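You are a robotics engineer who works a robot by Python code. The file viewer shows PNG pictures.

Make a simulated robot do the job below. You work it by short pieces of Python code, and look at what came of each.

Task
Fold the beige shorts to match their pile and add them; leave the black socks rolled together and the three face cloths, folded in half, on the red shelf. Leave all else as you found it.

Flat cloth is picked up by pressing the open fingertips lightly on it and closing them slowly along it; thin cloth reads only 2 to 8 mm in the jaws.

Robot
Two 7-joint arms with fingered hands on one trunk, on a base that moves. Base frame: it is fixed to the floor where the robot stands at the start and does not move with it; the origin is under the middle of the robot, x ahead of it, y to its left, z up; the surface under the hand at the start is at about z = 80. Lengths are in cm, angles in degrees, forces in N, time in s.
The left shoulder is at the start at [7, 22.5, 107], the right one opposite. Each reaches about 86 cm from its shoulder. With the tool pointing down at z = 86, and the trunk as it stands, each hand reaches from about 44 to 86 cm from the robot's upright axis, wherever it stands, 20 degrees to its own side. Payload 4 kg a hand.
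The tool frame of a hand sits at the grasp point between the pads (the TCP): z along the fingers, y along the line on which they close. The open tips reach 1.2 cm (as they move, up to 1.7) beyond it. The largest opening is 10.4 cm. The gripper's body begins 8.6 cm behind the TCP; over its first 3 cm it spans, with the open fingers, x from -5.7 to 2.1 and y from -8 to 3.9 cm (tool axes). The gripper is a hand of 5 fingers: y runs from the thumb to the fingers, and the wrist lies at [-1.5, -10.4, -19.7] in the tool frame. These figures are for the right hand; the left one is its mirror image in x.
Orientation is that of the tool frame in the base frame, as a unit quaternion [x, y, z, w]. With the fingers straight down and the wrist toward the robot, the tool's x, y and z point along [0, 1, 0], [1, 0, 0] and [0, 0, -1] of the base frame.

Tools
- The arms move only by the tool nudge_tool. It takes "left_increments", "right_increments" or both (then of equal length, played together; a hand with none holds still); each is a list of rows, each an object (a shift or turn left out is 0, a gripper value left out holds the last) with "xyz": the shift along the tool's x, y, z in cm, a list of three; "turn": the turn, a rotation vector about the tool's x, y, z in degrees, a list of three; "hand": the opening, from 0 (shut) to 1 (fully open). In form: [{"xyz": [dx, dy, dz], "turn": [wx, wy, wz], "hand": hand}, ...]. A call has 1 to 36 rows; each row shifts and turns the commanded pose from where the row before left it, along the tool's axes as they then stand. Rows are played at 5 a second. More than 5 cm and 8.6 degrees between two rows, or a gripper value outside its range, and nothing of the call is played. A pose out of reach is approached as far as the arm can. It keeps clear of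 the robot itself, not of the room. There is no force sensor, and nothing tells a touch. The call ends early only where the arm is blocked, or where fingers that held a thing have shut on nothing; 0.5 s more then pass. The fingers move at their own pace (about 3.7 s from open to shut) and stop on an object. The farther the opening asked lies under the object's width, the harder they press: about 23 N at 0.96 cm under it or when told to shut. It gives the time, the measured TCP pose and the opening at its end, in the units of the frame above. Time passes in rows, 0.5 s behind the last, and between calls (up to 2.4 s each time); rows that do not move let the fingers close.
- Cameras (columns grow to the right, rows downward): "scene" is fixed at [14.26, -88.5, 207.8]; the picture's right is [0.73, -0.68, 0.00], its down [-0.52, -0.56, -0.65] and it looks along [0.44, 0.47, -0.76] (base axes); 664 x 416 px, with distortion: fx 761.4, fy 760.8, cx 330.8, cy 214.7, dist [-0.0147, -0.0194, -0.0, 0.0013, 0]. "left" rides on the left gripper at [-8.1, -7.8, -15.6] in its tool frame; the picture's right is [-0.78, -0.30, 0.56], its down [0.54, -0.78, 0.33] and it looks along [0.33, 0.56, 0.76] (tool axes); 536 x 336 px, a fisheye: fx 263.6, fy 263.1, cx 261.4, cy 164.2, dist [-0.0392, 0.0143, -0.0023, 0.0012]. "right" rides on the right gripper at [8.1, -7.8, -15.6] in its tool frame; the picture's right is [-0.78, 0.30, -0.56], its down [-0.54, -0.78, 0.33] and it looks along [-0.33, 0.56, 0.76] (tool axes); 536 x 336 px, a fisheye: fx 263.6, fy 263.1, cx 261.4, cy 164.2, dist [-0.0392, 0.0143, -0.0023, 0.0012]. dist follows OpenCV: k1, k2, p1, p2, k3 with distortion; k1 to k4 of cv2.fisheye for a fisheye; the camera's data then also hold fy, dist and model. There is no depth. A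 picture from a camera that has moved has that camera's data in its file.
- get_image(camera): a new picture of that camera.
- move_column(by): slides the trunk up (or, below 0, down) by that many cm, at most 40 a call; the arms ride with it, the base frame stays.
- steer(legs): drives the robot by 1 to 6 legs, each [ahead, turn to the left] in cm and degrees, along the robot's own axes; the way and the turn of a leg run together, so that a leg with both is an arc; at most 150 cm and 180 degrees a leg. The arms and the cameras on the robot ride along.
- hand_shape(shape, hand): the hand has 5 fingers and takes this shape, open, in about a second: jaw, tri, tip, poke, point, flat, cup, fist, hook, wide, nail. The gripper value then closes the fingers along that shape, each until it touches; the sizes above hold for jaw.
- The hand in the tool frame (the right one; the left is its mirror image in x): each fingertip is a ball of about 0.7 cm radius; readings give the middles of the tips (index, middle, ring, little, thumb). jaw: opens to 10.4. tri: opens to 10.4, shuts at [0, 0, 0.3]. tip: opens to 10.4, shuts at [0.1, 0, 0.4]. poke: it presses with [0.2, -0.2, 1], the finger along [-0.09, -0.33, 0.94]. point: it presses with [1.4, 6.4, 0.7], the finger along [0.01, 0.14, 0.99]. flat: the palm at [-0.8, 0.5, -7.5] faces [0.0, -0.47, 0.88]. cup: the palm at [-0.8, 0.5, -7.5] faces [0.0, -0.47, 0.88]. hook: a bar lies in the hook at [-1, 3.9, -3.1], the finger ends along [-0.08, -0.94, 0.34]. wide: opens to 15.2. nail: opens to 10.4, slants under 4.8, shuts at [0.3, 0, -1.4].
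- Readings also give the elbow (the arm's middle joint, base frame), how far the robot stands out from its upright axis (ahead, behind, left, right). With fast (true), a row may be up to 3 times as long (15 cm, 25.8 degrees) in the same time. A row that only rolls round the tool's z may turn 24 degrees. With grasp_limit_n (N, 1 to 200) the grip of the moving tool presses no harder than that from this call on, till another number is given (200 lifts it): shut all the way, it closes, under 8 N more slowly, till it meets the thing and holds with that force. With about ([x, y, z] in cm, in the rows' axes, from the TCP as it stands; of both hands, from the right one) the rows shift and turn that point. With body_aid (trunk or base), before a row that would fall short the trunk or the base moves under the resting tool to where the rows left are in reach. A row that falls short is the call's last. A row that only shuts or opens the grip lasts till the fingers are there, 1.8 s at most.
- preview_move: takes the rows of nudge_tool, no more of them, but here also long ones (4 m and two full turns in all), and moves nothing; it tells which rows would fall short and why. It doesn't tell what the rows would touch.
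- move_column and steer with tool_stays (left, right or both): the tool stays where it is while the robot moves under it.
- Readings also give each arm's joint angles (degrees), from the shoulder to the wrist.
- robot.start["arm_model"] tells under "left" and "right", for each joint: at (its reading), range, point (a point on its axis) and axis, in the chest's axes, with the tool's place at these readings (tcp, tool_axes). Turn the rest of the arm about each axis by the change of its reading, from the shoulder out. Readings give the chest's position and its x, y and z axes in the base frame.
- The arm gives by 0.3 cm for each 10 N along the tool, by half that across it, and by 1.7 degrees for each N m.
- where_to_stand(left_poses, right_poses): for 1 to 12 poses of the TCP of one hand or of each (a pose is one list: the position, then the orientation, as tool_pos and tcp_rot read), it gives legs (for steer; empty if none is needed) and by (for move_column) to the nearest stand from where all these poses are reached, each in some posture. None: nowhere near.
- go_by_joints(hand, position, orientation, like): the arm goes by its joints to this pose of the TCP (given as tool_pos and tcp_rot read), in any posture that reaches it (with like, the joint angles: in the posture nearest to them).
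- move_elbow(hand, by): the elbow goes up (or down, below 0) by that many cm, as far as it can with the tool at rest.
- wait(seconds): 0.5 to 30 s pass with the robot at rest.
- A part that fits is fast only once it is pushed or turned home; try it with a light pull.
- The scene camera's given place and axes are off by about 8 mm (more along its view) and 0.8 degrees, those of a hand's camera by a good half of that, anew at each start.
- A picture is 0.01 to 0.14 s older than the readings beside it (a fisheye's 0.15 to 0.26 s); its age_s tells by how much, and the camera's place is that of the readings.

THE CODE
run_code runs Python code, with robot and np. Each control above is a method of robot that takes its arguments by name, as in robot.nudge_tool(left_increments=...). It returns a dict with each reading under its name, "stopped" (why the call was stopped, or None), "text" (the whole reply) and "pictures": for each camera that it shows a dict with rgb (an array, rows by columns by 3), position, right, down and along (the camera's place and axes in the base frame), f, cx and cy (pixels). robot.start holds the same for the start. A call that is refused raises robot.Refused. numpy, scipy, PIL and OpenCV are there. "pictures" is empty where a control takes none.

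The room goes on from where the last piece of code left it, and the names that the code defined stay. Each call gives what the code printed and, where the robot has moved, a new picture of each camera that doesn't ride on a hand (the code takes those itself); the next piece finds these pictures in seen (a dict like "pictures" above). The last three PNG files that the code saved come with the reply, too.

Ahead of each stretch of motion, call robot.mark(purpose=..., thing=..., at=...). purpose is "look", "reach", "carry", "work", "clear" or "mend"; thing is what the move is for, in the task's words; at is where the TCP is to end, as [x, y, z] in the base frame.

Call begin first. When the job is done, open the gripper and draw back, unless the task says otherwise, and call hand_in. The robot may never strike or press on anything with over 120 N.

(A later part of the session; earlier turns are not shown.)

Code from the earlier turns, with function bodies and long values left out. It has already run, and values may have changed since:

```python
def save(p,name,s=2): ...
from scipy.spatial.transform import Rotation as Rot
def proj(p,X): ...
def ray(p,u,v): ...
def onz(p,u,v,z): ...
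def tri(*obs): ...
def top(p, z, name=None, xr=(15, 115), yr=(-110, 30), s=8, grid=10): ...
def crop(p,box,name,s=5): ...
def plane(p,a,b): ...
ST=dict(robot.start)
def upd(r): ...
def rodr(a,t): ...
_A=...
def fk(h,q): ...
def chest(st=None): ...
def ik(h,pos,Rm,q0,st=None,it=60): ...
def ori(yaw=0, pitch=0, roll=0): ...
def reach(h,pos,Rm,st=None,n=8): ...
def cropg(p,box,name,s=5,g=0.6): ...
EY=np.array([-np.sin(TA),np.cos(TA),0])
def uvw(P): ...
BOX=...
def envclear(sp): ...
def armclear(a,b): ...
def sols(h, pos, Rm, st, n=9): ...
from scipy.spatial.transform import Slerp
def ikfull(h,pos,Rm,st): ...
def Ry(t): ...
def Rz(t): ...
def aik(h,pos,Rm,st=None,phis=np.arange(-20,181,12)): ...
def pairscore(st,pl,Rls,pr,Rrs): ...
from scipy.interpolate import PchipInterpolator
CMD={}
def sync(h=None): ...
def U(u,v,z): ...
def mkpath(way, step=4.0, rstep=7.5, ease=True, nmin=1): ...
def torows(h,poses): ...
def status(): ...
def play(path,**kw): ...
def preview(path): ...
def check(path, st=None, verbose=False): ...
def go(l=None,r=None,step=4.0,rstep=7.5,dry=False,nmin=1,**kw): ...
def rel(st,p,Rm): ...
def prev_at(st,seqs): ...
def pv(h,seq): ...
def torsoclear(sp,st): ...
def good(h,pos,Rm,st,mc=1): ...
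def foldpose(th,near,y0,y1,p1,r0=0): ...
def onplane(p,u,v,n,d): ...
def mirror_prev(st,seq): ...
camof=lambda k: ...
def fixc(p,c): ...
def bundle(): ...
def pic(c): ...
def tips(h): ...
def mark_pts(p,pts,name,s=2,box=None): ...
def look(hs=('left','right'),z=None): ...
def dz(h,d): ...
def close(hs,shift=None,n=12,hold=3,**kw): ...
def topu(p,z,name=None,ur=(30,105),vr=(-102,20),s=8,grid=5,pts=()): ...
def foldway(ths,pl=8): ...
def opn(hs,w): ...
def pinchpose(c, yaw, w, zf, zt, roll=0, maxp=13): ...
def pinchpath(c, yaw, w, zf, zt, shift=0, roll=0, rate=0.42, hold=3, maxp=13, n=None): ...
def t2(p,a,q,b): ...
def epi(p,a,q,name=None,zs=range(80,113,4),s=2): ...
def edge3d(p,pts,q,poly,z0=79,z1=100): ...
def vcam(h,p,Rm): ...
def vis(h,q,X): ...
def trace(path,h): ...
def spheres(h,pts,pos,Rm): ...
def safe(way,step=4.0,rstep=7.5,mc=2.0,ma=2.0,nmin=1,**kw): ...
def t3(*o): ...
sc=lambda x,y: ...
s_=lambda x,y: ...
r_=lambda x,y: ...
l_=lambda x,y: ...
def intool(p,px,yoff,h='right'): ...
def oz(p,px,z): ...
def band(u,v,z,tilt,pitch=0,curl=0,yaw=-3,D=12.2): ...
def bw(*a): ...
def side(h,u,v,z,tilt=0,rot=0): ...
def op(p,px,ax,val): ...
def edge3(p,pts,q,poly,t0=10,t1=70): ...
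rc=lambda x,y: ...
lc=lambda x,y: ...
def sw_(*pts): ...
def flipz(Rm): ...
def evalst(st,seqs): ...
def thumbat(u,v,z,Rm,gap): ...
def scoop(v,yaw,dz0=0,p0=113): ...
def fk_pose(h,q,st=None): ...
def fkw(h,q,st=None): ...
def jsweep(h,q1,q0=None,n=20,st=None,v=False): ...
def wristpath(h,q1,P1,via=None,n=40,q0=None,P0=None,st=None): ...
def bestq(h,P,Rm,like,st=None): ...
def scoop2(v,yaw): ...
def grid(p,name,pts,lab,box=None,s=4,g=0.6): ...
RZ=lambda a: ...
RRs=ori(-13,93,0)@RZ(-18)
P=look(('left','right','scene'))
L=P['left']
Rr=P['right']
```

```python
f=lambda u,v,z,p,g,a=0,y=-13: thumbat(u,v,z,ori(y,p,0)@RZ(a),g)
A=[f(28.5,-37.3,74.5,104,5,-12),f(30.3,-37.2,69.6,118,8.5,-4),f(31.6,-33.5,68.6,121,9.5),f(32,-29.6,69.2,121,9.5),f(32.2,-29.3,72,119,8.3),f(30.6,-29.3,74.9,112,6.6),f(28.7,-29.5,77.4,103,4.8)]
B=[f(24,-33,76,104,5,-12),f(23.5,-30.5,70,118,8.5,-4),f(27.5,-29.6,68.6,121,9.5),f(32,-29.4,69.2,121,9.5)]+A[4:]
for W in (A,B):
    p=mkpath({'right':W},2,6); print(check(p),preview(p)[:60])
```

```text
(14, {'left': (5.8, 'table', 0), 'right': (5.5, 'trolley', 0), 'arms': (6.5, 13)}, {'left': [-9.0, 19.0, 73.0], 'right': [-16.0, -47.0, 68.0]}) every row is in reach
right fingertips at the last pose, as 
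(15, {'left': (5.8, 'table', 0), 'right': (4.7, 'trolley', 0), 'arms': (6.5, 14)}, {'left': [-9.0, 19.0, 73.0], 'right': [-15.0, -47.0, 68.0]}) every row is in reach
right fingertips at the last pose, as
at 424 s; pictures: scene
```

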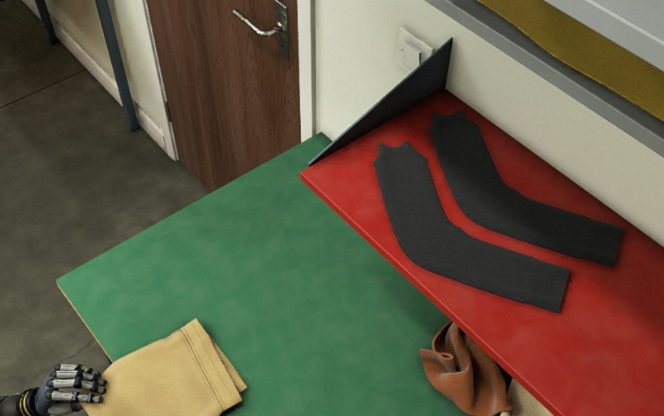

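```python
def mkpath(way,step=4.0,rstep=7.5,ease=True,nmin=1,ostep=None):
    hs=list(way); n=len(way[hs[0]]); D={}
    for h in hs:
        P=[CMD[h][0]];Rs=[CMD[h][1]];O=[CMD[h][2]]
        for w in way[h]:
            P.append(P[-1] if w[0] is None else np.array(w[0],float)); Rs.append(Rs[-1] if w[1] is None else w[1]); O.append(O[-1] if len(w)<3 or w[2] is None else w[2]/10.4)
        D[h]=(np.array(P),Rot.from_matrix(np.array(Rs)),np.array(O))
    seg=np.array([max(0.3,max(max(np.linalg.norm(D[h][0][i+1]-D[h][0][i])/step,np.degrees((D[h][1][i].inv()*D[h][1][i+1]).magnitude())/rstep,abs(D[h][2][i+1]-D[h][2][i])*10.4/ostep if ostep else 0) for h in hs)) for i in range(n)])
    T=np.r_[0,np.cumsum(seg)]
    tt=np.linspace(0,T[-1],600)
    F={h:(PchipInterpolator(T,D[h][0]) if n>1 else (lambda t,h=h:D[h][0][0]+np.outer(t/T[-1],D[h][0][1]-D[h][0][0])),Slerp(T,D[h][1])) for h in hs}
    ds=np.zeros(599)
    for h in hs:
        p=F[h][0](tt); r=F[h][1](tt)
        ds=np.maximum(ds,np.maximum(np.linalg.norm(np.diff(p,axis=0),axis=1)/step,np.degrees((r[:-1].inv()*r[1:]).magnitude())/rstep))
        if ostep: ds=np.maximum(ds,np.abs(np.diff(np.interp(tt,T,D[h][2])))*10.4/ostep)
    s=np.r_[0,np.cumsum(ds+1e-6)]; N=max(nmin,int(np.ceil(s[-1])))
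    w=np.ones(N)
    if ease and N>=3: w=np.r_[0.45,np.ones(N-1),0.45]; w=np.r_[0.45,np.ones(N),0.45] if w.sum()<s[-1] else w
    tk=np.clip(np.interp(np.cumsum(w)/w.sum()*s[-1],s,tt),0,T[-1])
    return {h:list(zip(F[h][0](tk),F[h][1](tk).as_matrix(),np.interp(tk,T,D[h][2]))) for h in hs}
def safe(way,step=4.0,rstep=7.5,mc=2.0,ma=2.0,nmin=1,ostep=None,hold=0,**kw):
    p=mkpath(way,step,rstep,nmin=nmin,ostep=ostep); c=check(p); t=preview(p); print(c)
    if not t.startswith('every'): print('NOT PLAYED',t[:400]); return False
    if min(c[1]['left'][0],c[1]['right'][0])<mc or c[1]['arms'][0]<ma: print('NOT PLAYED: tight'); return False
    for h in p: p[h]+=[p[h][-1]]*hold
    ok=play(p,**kw); status(); return ok
robot.mark(purpose='reach',thing='beige shorts',at=[float(x) for x in A[-1][0]])
ok=safe({'right':A},1.8,6,ostep=0.55)
P=look(('left','right','scene'))
cropg(P['left'],(380,100,536,240),'c.png',6,0.55)
```

```text
(28, {'left': (5.8, 'table', 0), 'right': (4.9, 'trolley', 0), 'arms': (6.5, 27)}, {'left': [-9.0, 19.0, 73.0], 'right': [-16.0, -46.0, 68.0]})
left [ 27.88 -13.29  79.93] err [-0.05  0.02 -0.07] 0.2 w 0.0 elbow [-9.3, 19.4, 73.5] q [-18.0, 37.0, -24.0, 118.0, 16.0, 47.0, 10.0]
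right [ 26.2  -30.78  80.42] err [ 0.04 -0.01  0.01] 0.3 w 5.07 elbow [-14.2, -48.5, 67.8] q [-18.0, 9.0, -42.0, 109.0, 28.0, 67.0, -60.0]
base [-11.58, -22.29, -2.5] chest [-11.47, -22.41, 99.49] t 430.5
at 431 s; pictures: scene, a.png, b.png, c.png
```

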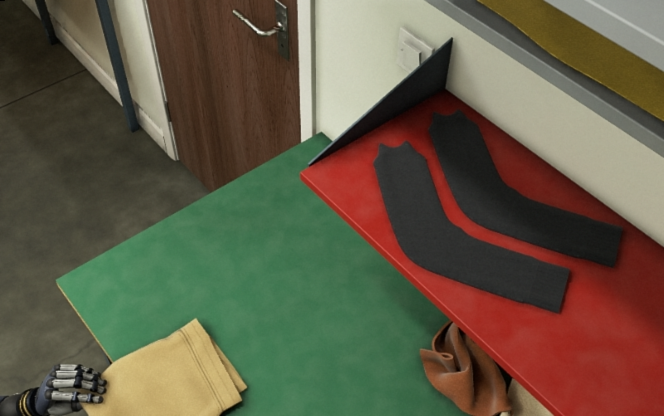

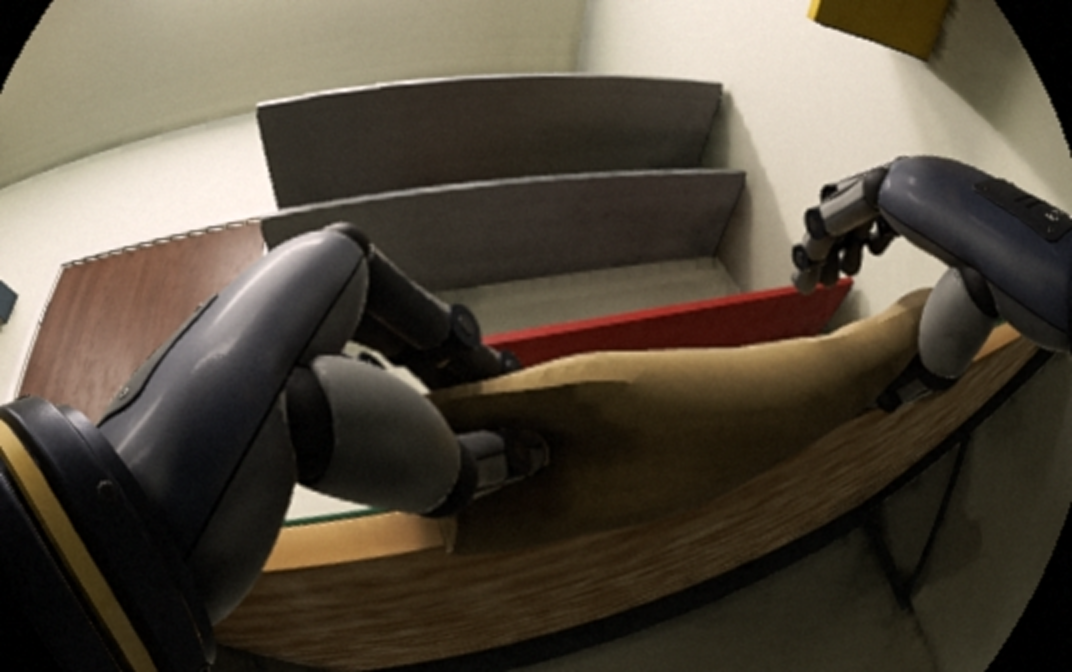

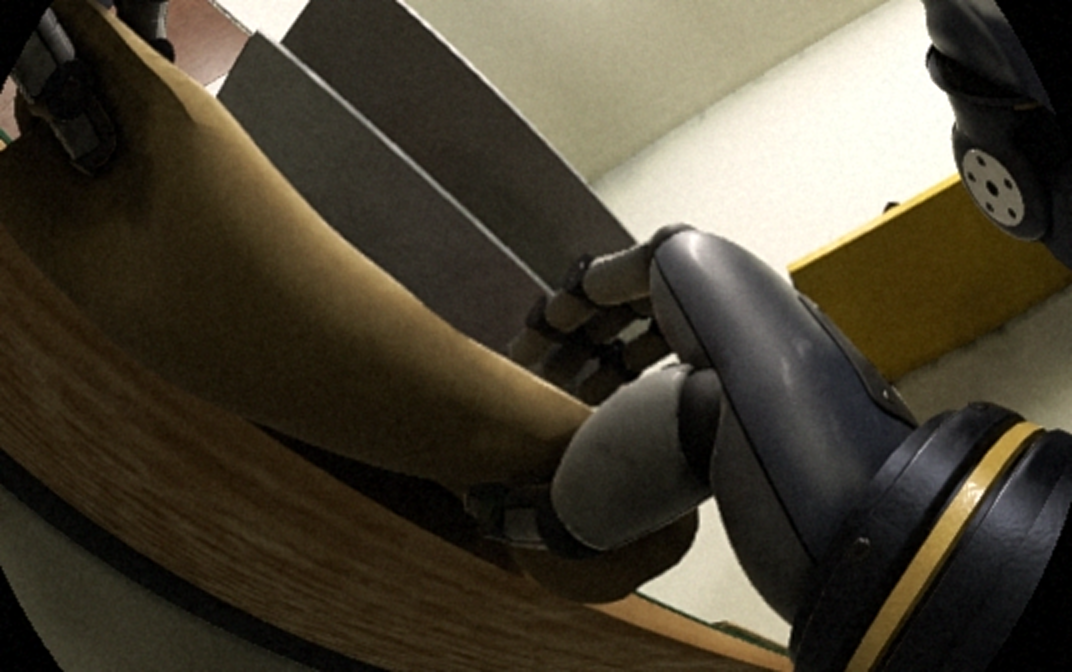

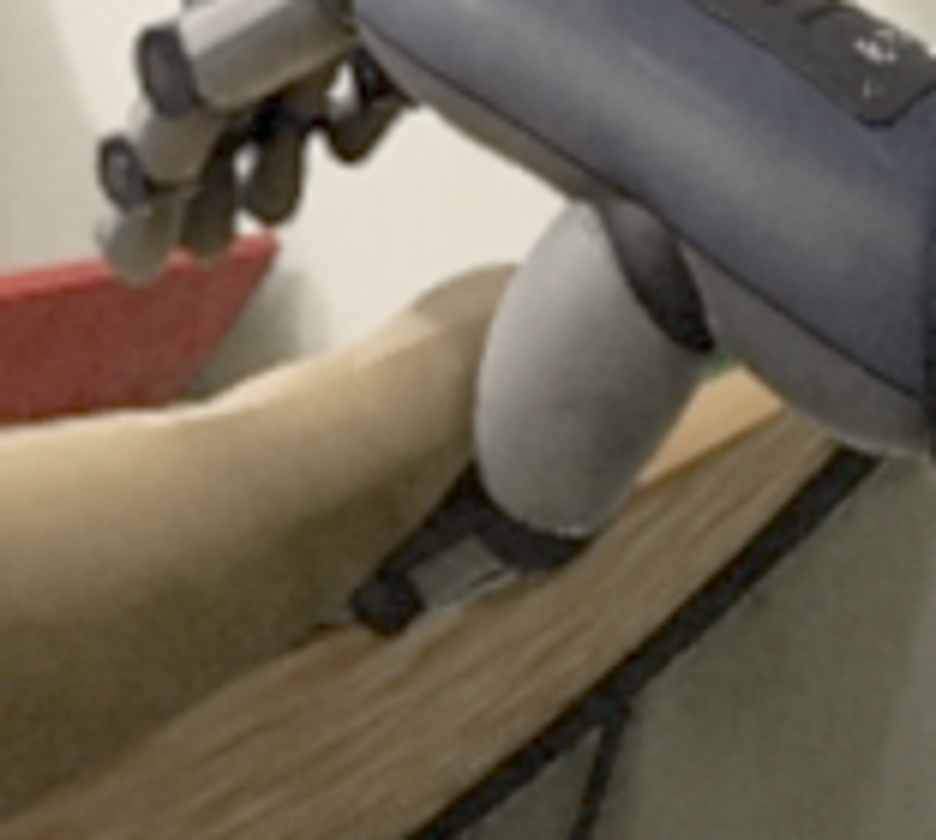

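```python
RR=ori(-13,93,0)
robot.mark(purpose='reach',thing='beige shorts',at=[float(x) for x in U(28.3,-30.2,80)])
ok=safe({'right':[(U(27.9,-29.9,80.1),ori(-13,98,0),2.8),(U(28.3,-30.2,80),RR,0.6),(U(28.3,-30.2,80),RR,0)]},0.4,3,ostep=0.5,hold=2)
P=look(('left','right','scene'))
for h in ('left','right'): print(h,[uvw(t).round(1).tolist() for t in tips(h)])
print(BOX)
```

```text
(11, {'left': (5.8, 'table', 0), 'right': (8.4, 'trolley', 9), 'arms': (6.4, 3)}, {'left': [-9.0, 19.0, 73.0], 'right': [-17.0, -48.0, 69.0]})
left [ 27.87 -13.3   79.94] err [-0.06  0.01 -0.06] 0.2 w 0.0 elbow [-9.3, 19.4, 73.5] q [-18.0, 37.0, -24.0, 118.0, 16.0, 46.0, 10.0]
right [ 26.68 -31.61  79.99] err [ 0.03  0.05 -0.01] 0.4 w 0.0 elbow [-16.6, -48.3, 68.5] q [-22.0, 8.0, -41.0, 116.0, 36.0, 58.0, -66.0]
base [-11.58, -22.29, -2.5] chest [-11.48, -22.42, 99.43] t 434.5
left [[28.4, -12.6, 80.6], [29.6, -11.3, 80.4], [30.6, -9.9, 80.2], [30.4, -7.9, 80.1], [28.8, -12.2, 78.9]]
right [[28.8, -29.5, 80.7], [28.6, -31.2, 80.7], [28.0, -33.0, 80.2], [26.4, -34.2, 80.1], [28.9, -30.1, 78.8]]
{'table': ([33.9, -101, 77.6], [104, 17, 80]), 'red': ([70.5, -101, 114.8], [104, -18.5, 117]), 'upper': ([70.5, -101, 158], [104, -18.5, 161]), 'back': ([104, -200, 0], [200, 200, 300]), 'side': ([-200, -200, 0], [200, -100.5, 300]), 'sideshelf': ([-90, -101, 125.5], [21.5, -64, 200]), 'trolley': ([-90, -101, 0], [-29, -50, 100]), 'leg': ([36, 10.5, 0], [41, 15.5, 78])}
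at 436 s; pictures: scene, a.png, b.png, c.png
```

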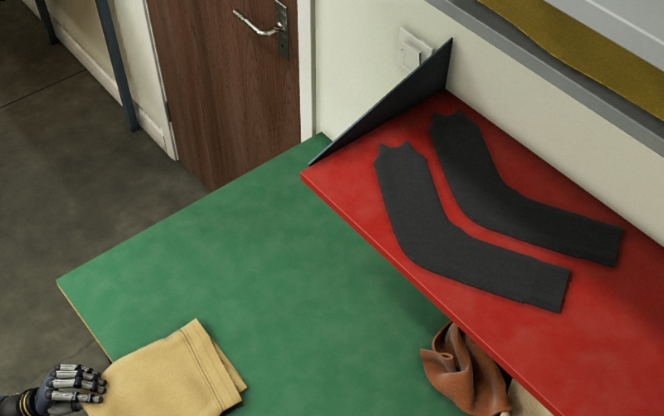

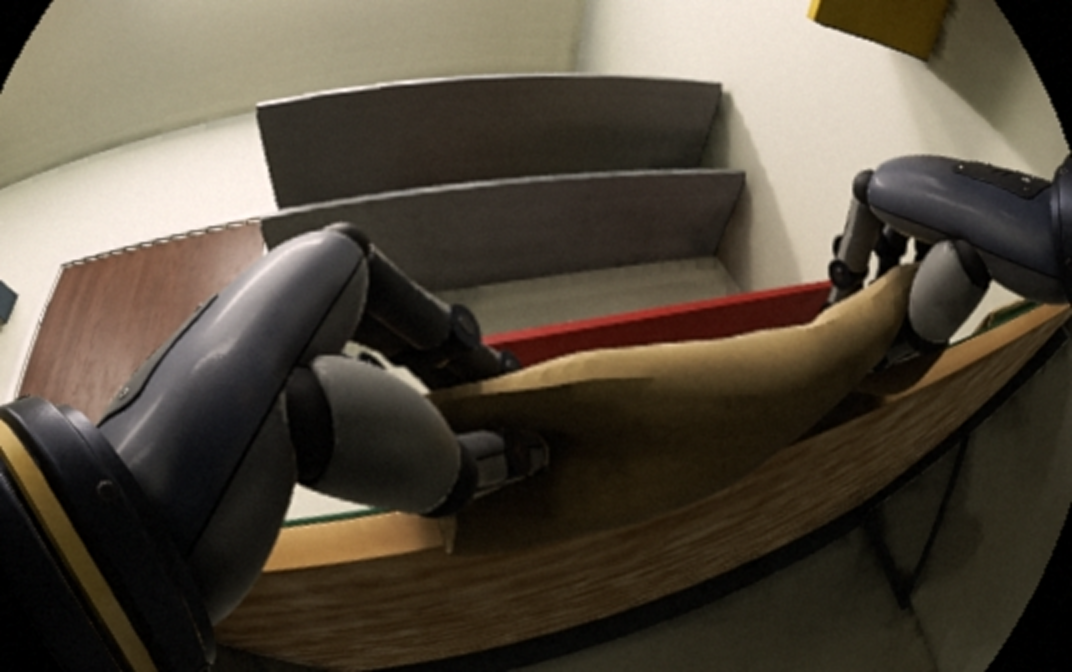

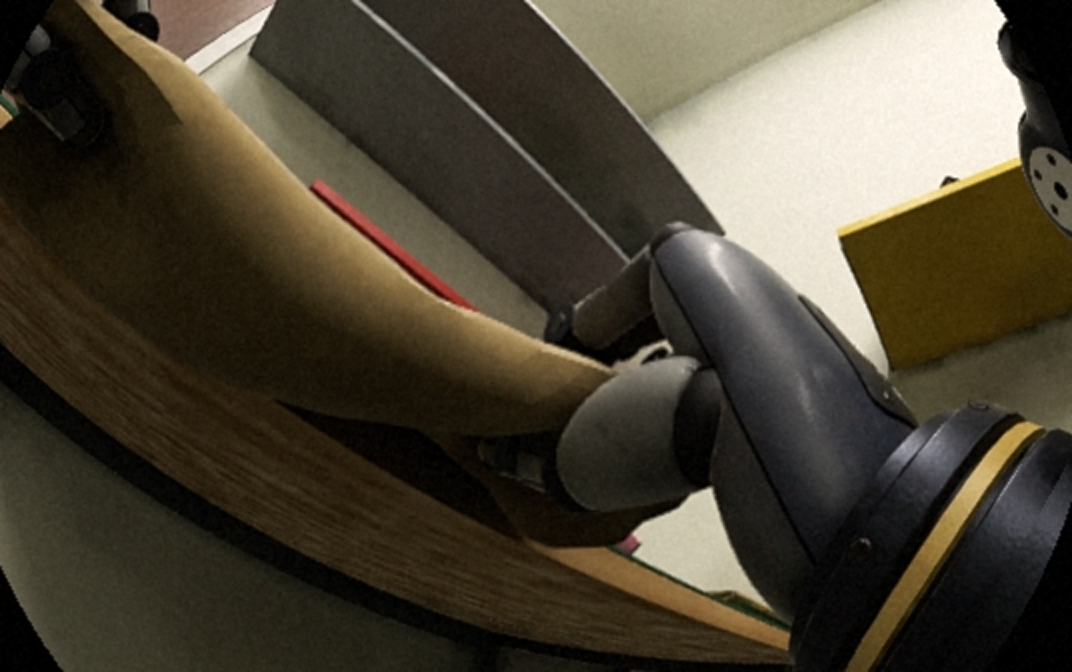

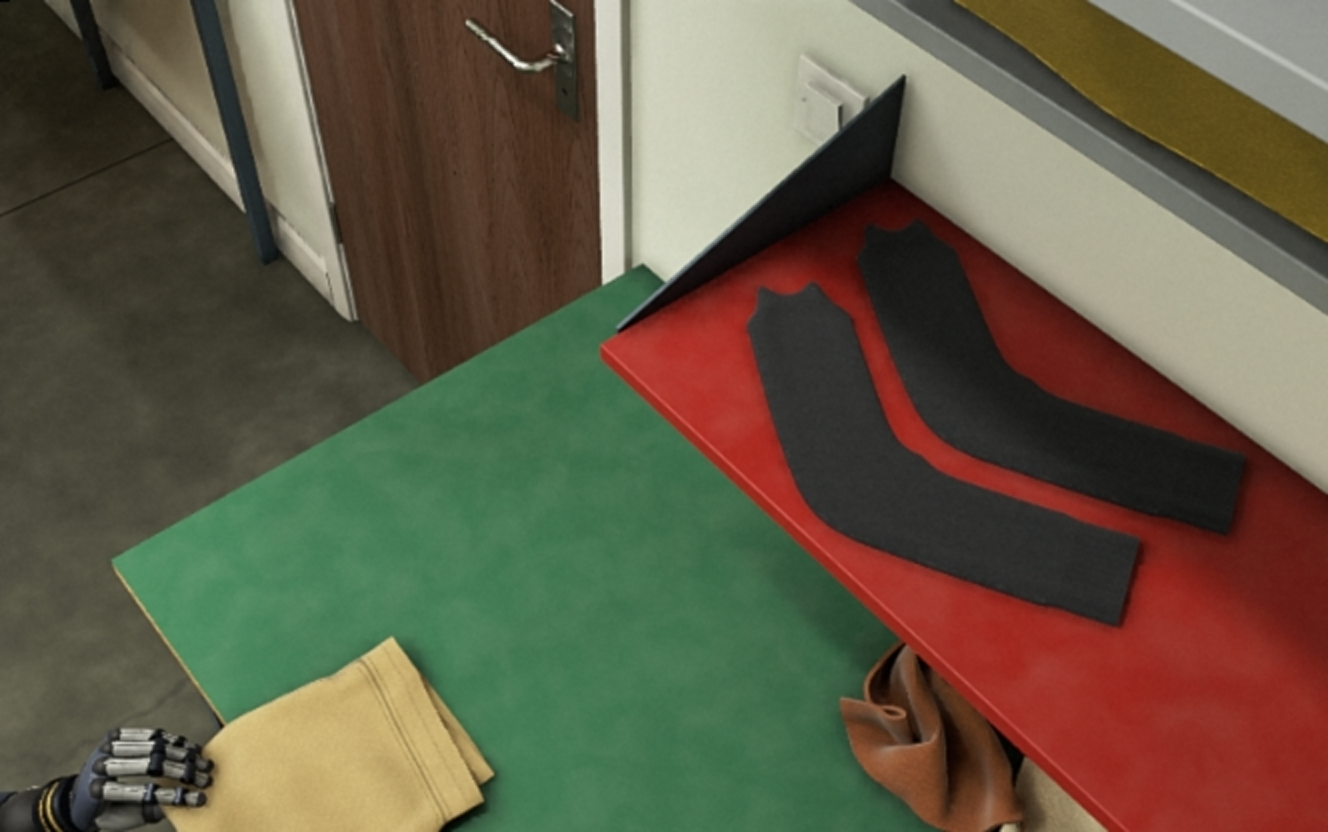

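```python
topu(P['scene'],80.8,'a.png',(22,60),(-45,5),16)
```

```text
at 436 s; pictures: a.png
```

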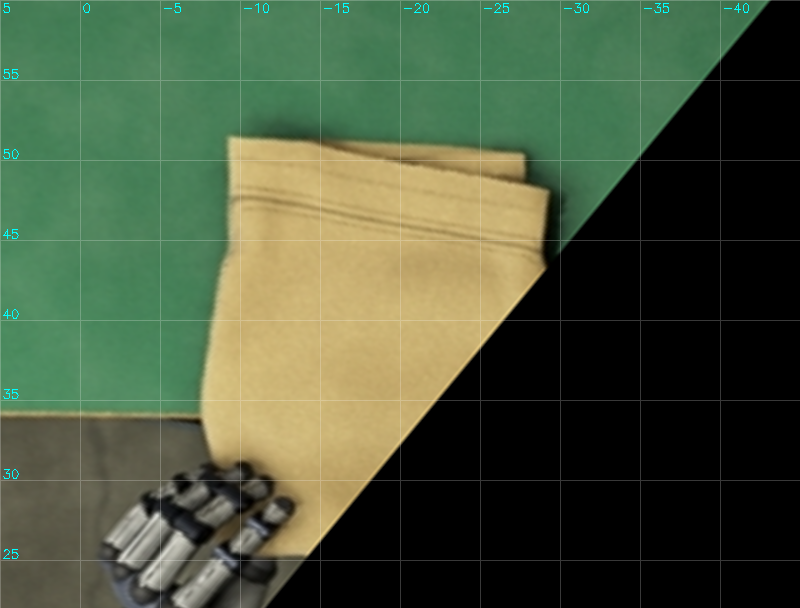

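```python
RL0=CMD['left'][1].copy(); RR0=CMD['right'][1].copy()
def pair(u,v,z,a,psi=0,hw=9.7,o=0):
    Z=RZ(psi); T=Z@Rot.from_rotvec(EY*np.radians(a)).as_matrix(); c=U(u,v,z)
    return {'left':(c+Z@EY*hw,T@RL0,o),'right':(c-Z@EY*hw,T@RR0,o)}
def pway(L): return {h:[x[h] for x in L] for h in ('left','right')}
def simq(q,way,st,start=None,step=3,rstep=7):
    # follow a way from joint state q at stand st; returns end q and least clearances
    sv={h:list(CMD[h]) for h in CMD}
    for h in q:
        x,Rr_,_=fkw(h,q[h],st); CMD[h]=[x,Rr_,CMD[h][2]]
    p=mkpath(way,step,rstep); cur={h:CMD[h] for h in CMD}
    for h in sv: CMD[h]=sv[h]
    q=dict(q); w={}
    for i in range(len(next(iter(p.values())))):
        sp={}
        for h in q:
            P_,Rm,_=p[h][i] if h in p else cur[h]
            q[h],e,pts=ik(h,P_,Rm,q[h],st); sp[h]=spheres(h,pts,P_,Rm); c=envclear(sp[h]); c['torso']=round(torsoclear(sp[h],st),1); k=min(c,key=c.get)
            if c[k]<w.get(h,(99,))[0]: w[h]=(c[k],k,i)
            if e>0.2 and e>w.get(h+'_un',(0,))[0]: w[h+'_un']=(round(e,1),i)
            rg=_A[h]['rg']; m=round(float(min((q[h]-rg[:,0]).min(),(rg[:,1]-q[h]).min())))
            if m<w.get(h+'_lim',(999,))[0]: w[h+'_lim']=(m,i)
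        a=round(armclear(sp['left'],sp['right']),1)
        if a<w.get('arms',(99,))[0]: w['arms']=(a,i)
    return q,w
def arc(st,leg,f=1):
    d,t=leg[0]*f,np.radians(leg[1]*f); h=np.radians(st[2]); ch=d if abs(t)<1e-6 else 2*d/t*np.sin(t/2)
    return (st[0]+ch*np.cos(h+t/2),st[1]+ch*np.sin(h+t/2),st[2]+leg[1]*f,st[3])
def simsteer(q,st,legs):
    w={}
    for leg in legs:
        for f in np.linspace(0,1,12):
            s=arc(st,leg,f)
            for h in q:
                x,Rr_,pts=fkw(h,q[h],s); c=envclear(spheres(h,pts,x,Rr_)); k=min(c,key=c.get)
                if c[k]<w.get(h,(99,))[0]: w[h]=(c[k],k,round(f,2))
            for k,(c,r) in {'bin':((0,-72),12.5),'pan':((30,-55.5),0),'trol':((-33,-50),0),'leg':(U(38.5,13,0)[:2],3.6)}.items():
                d=round(np.hypot(s[0]-c[0],s[1]-c[1])-27-r,1)
                if d<w.get('base',(99,))[0]: w['base']=(d,k)
        st=arc(st,leg)
    return st,w
def curst(): b=ST['robot x, y, heading']; return (b[0],b[1],b[2],ST['chest position'][2])
def curq(): return {h:np.array(ST[h+'_joint angles']) for h in ('left','right')}
st0=curst()
lift=pway([pair(31,-21,85.5,12,0,9.5),pair(38,-21,94,30),pair(44,-21,100,42)])
q1,w=simq(curq(),lift,st0); print('lift',w,{h:q1[h].round().tolist() for h in q1})
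st1=(*st0[:3],st0[3]+11)
for leg in [(21.2,-42.5),(24,-42.5),(24,-35)]:
  st2,w=simsteer(q1,st1,[leg]); print(leg,np.round(st2,1),w,[uvw(fkw(h,q1[h],st2)[0]).round(1).tolist() for h in q1])
  for a0,a1 in [(42,30),(35,25),(42,40)]:
    land=pway([pair(56,-78,111,42,-18),pair(63,-83.5,108,a0),pair(58,-83.5,103,a0),pair(50,-83.5,96,(a0+a1)/2),pair(40.3,-83.5,85.8,a1)])
    q2,w=simq(q1,land,st2); print('  land',a0,a1,w,{h:q2[h].round().tolist() for h in q2})
```

```text
lift {'left': (5.7, 'table', 0), 'left_lim': (4, 5), 'right': (-6.1, 'torso', 3), 'right_lim': (1, 3), 'arms': (6.6, 0)} {'left': [30.0, 24.0, -7.0, 131.0, 39.0, -55.0, 34.0], 'right': [37.0, -11.0, -31.0, 130.0, 142.0, 88.0, -171.0]}
(21.2, -42.5) [  7.4 -30.6 -45.  110.4] {'left': (-1.0, 'table', np.float64(0.55)), 'right': (8.2, 'table', np.float64(0.55)), 'base': (np.float64(2.5), 'bin')} [[56.9, -58.4, 111.0], [43.8, -72.7, 111.0]]
  land 42 30 {'left': (-3.5, 'table', 13), 'left_lim': (7, 11), 'right': (3.0, 'table', 21), 'right_lim': (1, 0), 'arms': (3.0, 10), 'right_un': (11.6, 12)} {'left': [9.0, -14.0, -55.0, 83.0, -103.0, -65.0, 107.0], 'right': [18.0, 40.0, -18.0, 83.0, 154.0, -27.0, -114.0]}
  land 35 25 {'left': (-3.9, 'table', 13), 'left_lim': (7, 12), 'right': (2.3, 'table', 21), 'right_lim': (1, 0), 'arms': (3.8, 9), 'right_un': (9.5, 9)} {'left': [9.0, -13.0, -55.0, 81.0, -109.0, -64.0, 109.0], 'right': [16.0, 30.0, -7.0, 80.0, 143.0, -35.0, -111.0]}
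  land 42 40 {'left': (-3.3, 'table', 13), 'left_lim': (6, 13), 'right': (3.2, 'side', 10), 'right_lim': (1, 0), 'arms': (3.0, 10), 'right_un': (11.8, 13)} {'left': [7.0, -16.0, -53.0, 87.0, -95.0, -63.0, 103.0], 'right': [26.0, 51.0, -34.0, 88.0, 157.0, -16.0, -108.0]}
(24, -42.5) [  9.9 -31.7 -45.  110.4] {'left': (-1.0, 'table', np.float64(0.45)), 'right': (6.5, 'table', np.float64(0.73)), 'base': (np.float64(2.0), 'bin')} [[59.5, -59.4, 111.0], [46.4, -73.7, 111.0]]
  land 42 30 {'left': (-5.4, 'table', 15), 'left_lim': (8, 11), 'right': (3.0, 'table', 21), 'right_lim': (1, 0), 'arms': (3.1, 10), 'right_un': (12.0, 12)} {'left': [9.0, -13.0, -60.0, 84.0, -102.0, -69.0, 106.0], 'right': [13.0, 43.0, -16.0, 88.0, 158.0, -26.0, -116.0]}
  land 35 25 {'left': (-5.6, 'table', 14), 'left_lim': (9, 11), 'right': (2.3, 'table', 21), 'right_lim': (1, 0), 'arms': (3.4, 9), 'right_un': (10.4, 9)} {'left': [9.0, -13.0, -60.0, 82.0, -107.0, -69.0, 107.0], 'right': [11.0, 33.0, -6.0, 85.0, 147.0, -34.0, -113.0]}
  land 42 40 {'left': (-4.9, 'table', 14), 'left_lim': (7, 12), 'right': (3.2, 'side', 10), 'right_lim': (1, 0), 'arms': (3.0, 12), 'right_un': (12.1, 13)} {'left': [7.0, -15.0, -58.0, 89.0, -94.0, -68.0, 102.0], 'right': [20.0, 54.0, -30.0, 92.0, 160.0, -16.0, -111.0]}
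(24, -35) [ 10.6 -30.4 -37.5 110.4] {'left': (-1.0, 'table', np.float64(0.55)), 'right': (3.2, 'table', np.float64(1.0)), 'base': (np.float64(3.5), 'bin')} [[63.4, -51.5, 111.0], [52.3, -67.4, 111.0]]
  land 42 30 {'left': (-4.1, 'table', 17), 'left_lim': (1, 11), 'right': (3.0, 'table', 22), 'right_lim': (1, 0), 'arms': (2.9, 11), 'right_un': (12.6, 13)} {'left': [12.0, -19.0, -66.0, 75.0, -100.0, -69.0, 109.0], 'right': [-1.0, 46.0, -1.0, 90.0, 162.0, -29.0, -118.0]}
  land 35 25 {'left': (-4.1, 'table', 16), 'left_lim': (2, 11), 'right': (2.3, 'table', 22), 'right_lim': (1, 0), 'arms': (3.1, 11), 'right_un': (11.7, 11)} {'left': [12.0, -19.0, -66.0, 72.0, -106.0, -68.0, 111.0], 'right': [-0.0, 41.0, 3.0, 87.0, 160.0, -34.0, -120.0]}
  land 42 40 {'left': (-3.4, 'table', 16), 'left_lim': (1, 11), 'right': (3.2, 'side', 11), 'right_lim': (1, 0), 'arms': (2.9, 11), 'right_un': (12.8, 14)} {'left': [10.0, -21.0, -64.0, 79.0, -93.0, -68.0, 105.0], 'right': [1.0, 58.0, -9.0, 95.0, 163.0, -19.0, -112.0]}
at 436 s; pictures: none, as the robot has not moved
```

```python
print(_A['left']['rg'].tolist(),_A['right']['rg'].tolist())
print(preview(mkpath(lift,3,7)))
print(ST['trunk travel left (down, up)'])
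def opts(h,P_,Rm,st,phis=np.arange(-20,121,10)):
    out=[]
    for ph in phis:
        for q,sp,m in aik(h,P_,Rm,st,[ph]):
            c=envclear(sp); out.append((int(ph),q.round().astype(int).tolist(),round(m),round(min(c.values())),round(torsoclear(sp,st)),int(sp[4,2])))
    return out
def show(h,P_,Rm,st):
    for o in opts(h,P_,Rm,st): print('   ',o)
for nm,pp,st in [('now',pair(28.45,-21,80,0,0,9.2),st0),('now high',pair(28.45,-21,80,0,0,9.2),(*st0[:3],112)),('lift',pair(44,-21,110,42),(*st0[:3],112)),('top',pair(63,-83.5,108,42),(7.4,-30.6,-45,112)),('end',pair(40.3,-83.5,85.8,35),(7.4,-30.6,-45,112))]:
    for h in pp: print(nm,h); show(h,pp[h][0],pp[h][1],st)
```

```text
tips at the last pose, as now bent (base frame): [[43.5, -14.5, 100.5], [44.4, -13.2, 99.7], [45.0, -11.8, 98.8], [45.0, -9.8, 98.8], [42.6, -14.0, 98.9]]
right fingertips at the last pose, as now bent (base frame): [[43.3, -32.4, 100.1], [43.0, -34.0, 100.3], [42.1, -35.8, 100.4], [40.8, -37.0, 101.4], [41.9, -33.0, 98.8]]
[-49.0, 45.0]
now left
    (-20, [-22, -17, 16, 118, 123, -69, -105], 6, 6, -1, 69)
    (-10, [-24, -9, 10, 118, 130, -62, -111], 14, 6, 2, 68)
    (0, [-25, -1, 5, 118, 139, -56, -118], 22, 6, 4, 68)
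    (10, [-25, 8, -1, 118, 149, -51, -127], 15, 6, 7, 69)
    (20, [-25, 16, -6, 118, 161, -47, -138], 3, 6, 10, 69)
    (30, [-23, 24, -12, 118, -6, 45, 30], 26, 6, 13, 70)
    (40, [-21, 32, -19, 118, 7, 45, 18], 26, 6, 13, 72)
    (50, [-17, 40, -27, 118, 20, 47, 6], 26, 6, 13, 74)
    (60, [-11, 47, -37, 118, 32, 51, -5], 26, 6, 13, 76)
    (70, [-2, 53, -49, 118, -138, -56, 167], 5, 6, 13, 78)
    (80, [11, 58, -65, 118, -130, -63, 160], 12, 6, 13, 80)
    (90, [26, 60, -84, 118, -123, -70, 154], 18, 6, 13, 83)
    (100, [43, 59, -103, 118, -117, -77, 149], 23, 6, 13, 85)
    (110, [57, 56, -121, 118, -112, -85, 146], 26, 6, 13, 87)
    (120, [68, 51, -136, 118, -107, -94, 143], 11, 6, 13, 89)
now right
    (-20, [-33, -8, -27, 116, 10, 50, -42], 15, 8, 0, 71)
    (-10, [-29, -1, -32, 116, -158, -52, 127], 6, 7, 3, 69)
    (0, [-24, 6, -38, 116, -148, -56, 118], 16, 8, 6, 68)
    (10, [-18, 12, -45, 116, -139, -61, 110], 25, 9, 8, 68)
    (20, [-12, 17, -52, 116, -131, -68, 103], 28, 9, 9, 67)
    (30, [-5, 22, -60, 116, -124, -75, 97], 28, 9, 9, 68)
    (40, [3, 26, -69, 116, -118, -82, 93], 28, 9, 10, 68)
    (50, [12, 28, -79, 116, -113, -90, 89], 25, 9, 10, 70)
    (60, [21, 29, -89, 116, -108, -98, 86], 17, 9, 10, 71)
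    (70, [31, 28, -99, 116, -104, -106, 84], 9, 9, 11, 73)
now high left
    (-20, [-18, -14, 19, 92, 130, -83, -123], 9, 6, 2, 80)
    (-10, [-20, -7, 11, 92, 137, -78, -128], 16, 6, 3, 80)
    (0, [-21, 0, 4, 92, 145, -73, -134], 19, 6, 5, 80)
    (10, [-21, 7, -3, 92, 154, -70, -140], 10, 6, 7, 80)
    (20, [-20, 14, -10, 92, -16, 67, 32], 37, 6, 9, 81)
    (30, [-18, 20, -18, 92, -6, 65, 24], 43, 6, 12, 81)
    (40, [-15, 27, -26, 92, 4, 65, 16], 50, 6, 14, 82)
    (50, [-11, 33, -36, 92, 14, 66, 8], 49, 6, 16, 83)
    (60, [-6, 38, -46, 92, 24, 69, 0], 46, 6, 17, 85)
    (70, [2, 42, -58, 92, 33, 72, -6], 43, 6, 18, 86)
    (80, [10, 45, -71, 92, -139, -77, 167], 5, 6, 19, 87)
    (90, [20, 47, -85, 92, -131, -82, 162], 10, 6, 20, 89)
    (100, [30, 47, -100, 92, -124, -88, 158], 14, 6, 20, 90)
    (110, [40, 45, -114, 92, -117, -94, 154], 18, 6, 20, 92)
    (120, [48, 41, -127, 92, -111, -101, 151], 14, 6, 20, 93)
now high right
    (-20, [-27, -9, -20, 90, 7, 69, -31], 14, 9, 1, 82)
    (-10, [-24, -3, -27, 90, 17, 71, -39], 20, 9, 3, 81)
    (0, [-21, 3, -34, 90, -154, -74, 134], 10, 9, 5, 80)
    (10, [-17, 8, -42, 90, -146, -77, 127], 18, 9, 7, 80)
    (20, [-12, 13, -50, 90, -138, -82, 122], 26, 9, 9, 79)
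    (30, [-6, 17, -59, 90, -130, -87, 117], 28, 9, 10, 79)
    (40, [1, 20, -68, 90, -123, -93, 112], 22, 9, 11, 80)
    (50, [8, 22, -78, 90, -117, -99, 109], 16, 9, 12, 80)
    (60, [15, 23, -88, 90, -111, -106, 106], 9, 9, 12, 81)
    (70, [22, 22, -98, 90, -104, -112, 103], 3, 9, 12, 82)
lift left
    (-20, [27, -14, 14, 131, 39, -76, -3], 9, 15, 4, 84)
    (-10, [26, -5, 9, 131, 40, -71, 5], 13, 16, 6, 83)
    (0, [25, 3, 4, 131, 41, -65, 12], 13, 16, 8, 82)
    (10, [24, 12, -1, 131, 40, -58, 20], 13, 16, 10, 83)
    (20, [25, 21, -6, 131, 39, -52, 29], 13, 17, 13, 84)
    (30, [26, 30, -11, 131, 36, -47, 39], 13, 18, 16, 87)
    (40, [29, 38, -17, 131, 32, -41, 50], 13, 19, 18, 89)
    (50, [33, 47, -25, 131, 26, -37, 63], 13, 21, 21, 93)
    (60, [40, 54, -35, 131, 17, -34, 78], 13, 23, 21, 97)
    (70, [51, 61, -49, 131, 6, -32, 95], 13, 25, 21, 102)
    (80, [68, 66, -68, 131, -5, -32, 113], 13, 26, 21, 106)
    (90, [90, 67, -93, 131, -16, -33, 130], 13, 26, 21, 111)
    (100, [111, 65, -117, 131, -25, -37, 145], 13, 26, 21, 116)
    (110, [126, 59, -135, 131, -32, -41, 158], 12, 26, 21, 121)
    (120, [-44, 128, 32, 131, -36, -46, 169], 3, 26, 21, 125)
lift right
    (10, [28, -16, -28, 131, -41, -79, 5], 7, 15, 4, 85)
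    (20, [33, -9, -32, 131, -39, -85, 12], 13, 13, 6, 85)
    (30, [38, -1, -36, 131, -35, -91, 19], 13, 11, 9, 86)
    (40, [43, 6, -41, 131, -31, -96, 27], 13, 10, 11, 89)
    (50, [50, 12, -47, 131, -27, -101, 36], 13, 10, 14, 91)
    (60, [57, 18, -54, 131, -21, -104, 44], 11, 12, 16, 95)
    (70, [65, 22, -61, 131, -15, -107, 53], 8, 15, 16, 99)
    (80, [73, 26, -69, 131, -8, -109, 63], 6, 14, 16, 103)
    (90, [83, 29, -78, 131, -1, -110, 73], 5, 12, 16, 108)
    (100, [93, 30, -88, 131, 6, -110, 83], 5, 8, 16, 113)
    (110, [103, 29, -98, 131, 12, -108, 93], 7, 3, 16, 118)
    (120, [113, 27, -107, 131, 19, -106, 102], 9, 1, 16, 123)
top left
    (0, [33, -21, -17, 98, -52, -48, 54], 2, 1, 5, 87)
    (10, [36, -15, -23, 98, -50, -54, 61], 8, 1, 6, 87)
    (20, [39, -8, -29, 98, -47, -60, 67], 15, 2, 8, 87)
    (30, [43, -2, -36, 98, -44, -65, 73], 21, 3, 10, 89)
    (40, [48, 4, -43, 98, -40, -70, 79], 27, 5, 12, 90)
    (50, [53, 9, -50, 98, -35, -75, 86], 32, 6, 14, 93)
    (60, [59, 13, -58, 98, -30, -79, 92], 36, 6, 16, 96)
    (70, [66, 17, -67, 98, -25, -83, 99], 32, 6, 18, 99)
    (80, [73, 19, -76, 98, -20, -86, 107], 29, 6, 19, 103)
    (90, [81, 20, -85, 98, -14, -88, 114], 27, 6, 20, 107)
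    (100, [89, 20, -95, 98, -8, -89, 122], 26, 6, 20, 111)
    (110, [96, 19, -104, 98, -1, -90, 129], 25, 6, 20, 114)
    (120, [104, 17, -113, 98, 5, -90, 137], 25, 6, 19, 118)
top right
    (-20, [64, -8, 18, 58, 42, -54, -59], 15, 3, 14, 99)
    (-10, [62, -3, 9, 58, 48, -51, -55], 20, 3, 15, 98)
    (0, [62, 2, 0, 58, 54, -47, -50], 25, 3, 15, 98)
    (10, [62, 6, -9, 58, 60, -42, -46], 29, 3, 16, 98)
    (20, [63, 11, -17, 58, 65, -38, -43], 34, 3, 17, 99)
    (30, [65, 15, -27, 58, 72, -33, -40], 38, 3, 18, 100)
    (40, [68, 19, -36, 58, 78, -28, -37], 42, 3, 19, 101)
    (50, [71, 23, -46, 58, 85, -23, -35], 46, 3, 20, 103)
    (60, [75, 26, -57, 58, 94, -18, -35], 49, 3, 20, 105)
    (70, [80, 28, -68, 58, 105, -14, -38], 51, 3, 21, 107)
    (80, [85, 29, -79, 58, 124, -9, -49], 40, 3, 21, 109)
    (90, [91, 30, -91, 58, -15, 6, 99], 53, 3, 21, 112)
    (100, [96, 29, -102, 58, -142, -7, -126], 22, 3, 21, 114)
    (110, [101, 28, -113, 58, -114, -11, -146], 26, 2, 21, 116)
    (120, [106, 26, -124, 58, -99, -16, -152], 20, 0, 20, 119)
end left
    (0, [1, -20, -46, 83, -111, -56, 111], 3, 3, 1, 81)
    (10, [7, -16, -52, 83, -103, -62, 109], 7, 2, 2, 81)
    (20, [12, -12, -59, 83, -95, -69, 107], 11, -1, 2, 81)
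    (30, [18, -9, -65, 83, -87, -76, 107], 14, -4, 3, 81)
    (40, [24, -7, -72, 83, -80, -83, 108], 16, -4, 4, 82)
    (50, [30, -5, -79, 83, -73, -89, 110], 18, -2, 5, 83)
    (60, [36, -4, -86, 83, -66, -96, 112], 19, 0, 7, 85)
    (70, [43, -4, -94, 83, -58, -102, 115], 13, 1, 8, 87)
    (80, [49, -5, -101, 83, -49, -107, 119], 8, 2, 10, 90)
    (90, [55, -7, -108, 83, -40, -112, 125], 3, 3, 11, 93)
end right
    (-20, [23, 0, 31, 83, 78, -66, -84], 23, 3, 7, 82)
    (-10, [20, 6, 24, 83, 85, -59, -83], 29, 3, 8, 81)
    (0, [18, 12, 17, 83, 92, -52, -82], 35, 3, 10, 81)
    (10, [16, 18, 9, 83, 100, -45, -83], 41, 3, 12, 82)
    (20, [16, 24, 2, 83, 109, -39, -86], 47, 3, 14, 83)
    (30, [16, 31, -6, 83, 120, -33, -91], 44, 3, 16, 85)
    (40, [17, 37, -14, 83, 135, -27, -99], 29, 3, 17, 87)
    (50, [20, 43, -24, 83, 154, -23, -112], 10, 3, 19, 89)
    (60, [24, 49, -35, 83, -2, 21, 50], 61, 3, 21, 92)
    (70, [31, 54, -48, 83, -158, -23, -148], 6, 3, 22, 95)
    (80, [41, 58, -63, 83, -138, -26, -162], 10, 3, 24, 98)
    (90, [52, 60, -81, 83, 57, 31, 9], 61, 3, 24, 101)
    (100, [65, 60, -99, 83, 69, 38, 3], 48, 3, 25, 103)
    (110, [77, 58, -117, 83, 79, 44, 0], 30, 3, 25, 106)
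    (120, [86, 54, -133, 83, 87, 51, -1], 14, 3, 25, 109)
at 438 s; pictures: scene
```

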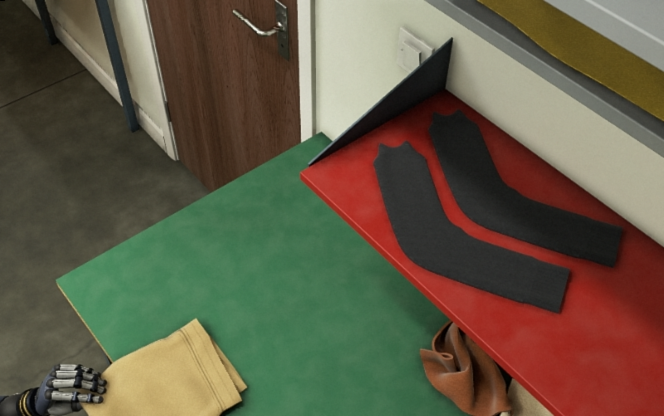

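```python
print(_A['left']['rg'].tolist())
for a in (0,8):
  lift=pway([pair(31,-21,84.5,a/2,0,9.5),pair(38.5,-21,90.5,a)])
  q1,w=simq(curq(),lift,st0); print('lift',a,w,{h:q1[h].round().tolist() for h in q1})
  st1=(*st0[:3],st0[3]+21)
  for leg in [(21.2,-42.5)]:
    st2,w=simsteer(q1,st1,[leg]); print(leg,np.round(st2,1),w,[uvw(fkw(h,q1[h],st2)[0]).round(1).tolist() for h in q1])
    for a0,a1 in [(42,30),(30,30),(25,25),(42,40)]:
      land=pway([pair(55,-77,111.5,a+4,-15),pair(62,-83.5,108,(a0+a)/2),pair(58,-83.5,103,a0),pair(50,-83.5,96,(a0+a1)/2),pair(40.3,-83.5,85.8,a1)])
      q2,w=simq(q1,land,st2); print('  land',a0,a1,w,{h:q2[h].round().tolist() for h in q2})
```

```text
[[-66.0, 170.0], [-23.0, 147.0], [-147.0, 147.0], [2.0, 144.0], [-164.0, 164.0], [-115.0, 115.0], [-172.0, 172.0]]
lift 0 {'left': (1.4, 'table', 6), 'left_lim': (20, 3), 'right': (4.0, 'table', 4), 'right_lim': (18, 6), 'arms': (6.6, 0)} {'left': [3.0, 36.0, -21.0, 120.0, 23.0, 26.0, 17.0], 'right': [-8.0, -5.0, -30.0, 122.0, 48.0, 32.0, -77.0]}
(21.2, -42.5) [  7.4 -30.6 -45.  120.4] {'left': (7.4, 'table', np.float64(0.73)), 'right': (10.7, 'sideshelf', np.float64(1.0)), 'base': (np.float64(2.5), 'bin')} [[52.9, -54.7, 111.5], [39.7, -69.0, 111.5]]
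  land 42 30 {'left': (0.7, 'torso', 15), 'left_lim': (1, 10), 'right': (1.3, 'sideshelf', 14), 'right_lim': (19, 0), 'arms': (7.4, 0)} {'left': [6.0, -18.0, -48.0, 63.0, 60.0, 65.0, -51.0], 'right': [40.0, 48.0, -74.0, 65.0, 46.0, 46.0, 14.0]}
  land 30 30 {'left': (0.7, 'torso', 14), 'left_lim': (1, 10), 'right': (3.0, 'sideshelf', 14), 'right_lim': (19, 0), 'arms': (7.4, 0)} {'left': [4.0, -20.0, -43.0, 63.0, 54.0, 63.0, -49.0], 'right': [40.0, 48.0, -72.0, 65.0, 45.0, 45.0, 14.0]}
  land 25 25 {'left': (0.7, 'torso', 14), 'left_lim': (1, 11), 'right': (2.3, 'table', 23), 'right_lim': (19, 0), 'arms': (7.4, 0)} {'left': [4.0, -21.0, -40.0, 59.0, 45.0, 64.0, -45.0], 'right': [38.0, 45.0, -71.0, 60.0, 45.0, 52.0, 15.0]}
  land 42 40 {'left': (0.7, 'torso', 15), 'left_lim': (1, 10), 'right': (1.3, 'sideshelf', 14), 'right_lim': (19, 0), 'arms': (7.4, 0)} {'left': [3.0, -19.0, -45.0, 70.0, 67.0, 60.0, -55.0], 'right': [45.0, 53.0, -76.0, 73.0, 47.0, 32.0, 14.0]}
lift 8 {'left': (3.0, 'table', 6), 'left_lim': (17, 3), 'right': (1.7, 'torso', 6), 'right_lim': (8, 6), 'arms': (6.6, 0)} {'left': [1.0, 36.0, -19.0, 125.0, 27.0, 15.0, 17.0], 'right': [-14.0, -15.0, -27.0, 127.0, 53.0, 19.0, -89.0]}
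(21.2, -42.5) [  7.4 -30.6 -45.  120.4] {'left': (7.3, 'table', np.float64(0.73)), 'right': (11.5, 'sideshelf', np.float64(1.0)), 'base': (np.float64(2.5), 'bin')} [[52.8, -54.7, 111.5], [39.8, -69.0, 111.5]]
  land 42 30 {'left': (0.8, 'torso', 9), 'left_lim': (1, 9), 'right': (1.8, 'torso', 0), 'right_lim': (6, 2), 'arms': (5.4, 23)} {'left': [6.0, -18.0, -48.0, 63.0, 60.0, 66.0, -51.0], 'right': [17.0, 13.0, 13.0, 65.0, 116.0, -53.0, -110.0]}
  land 30 30 {'left': (0.7, 'torso', 14), 'left_lim': (1, 9), 'right': (1.8, 'torso', 0), 'right_lim': (6, 2), 'arms': (5.1, 23)} {'left': [4.0, -20.0, -43.0, 63.0, 54.0, 63.0, -49.0], 'right': [17.0, 12.0, 14.0, 65.0, 114.0, -54.0, -109.0]}
  land 25 25 {'left': (0.8, 'torso', 13), 'left_lim': (1, 9), 'right': (1.8, 'torso', 0), 'right_lim': (6, 2), 'arms': (4.5, 22)} {'left': [4.0, -21.0, -40.0, 59.0, 45.0, 64.0, -45.0], 'right': [19.0, 10.0, 18.0, 60.0, 117.0, -59.0, -115.0]}
  land 42 40 {'left': (0.7, 'torso', 15), 'left_lim': (1, 9), 'right': (1.8, 'torso', 0), 'right_lim': (6, 2), 'arms': (7.4, 0)} {'left': [3.0, -19.0, -45.0, 70.0, 67.0, 60.0, -55.0], 'right': [16.0, 19.0, 5.0, 73.0, 106.0, -45.0, -96.0]}
at 438 s; pictures: none, as the robot has not moved
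```

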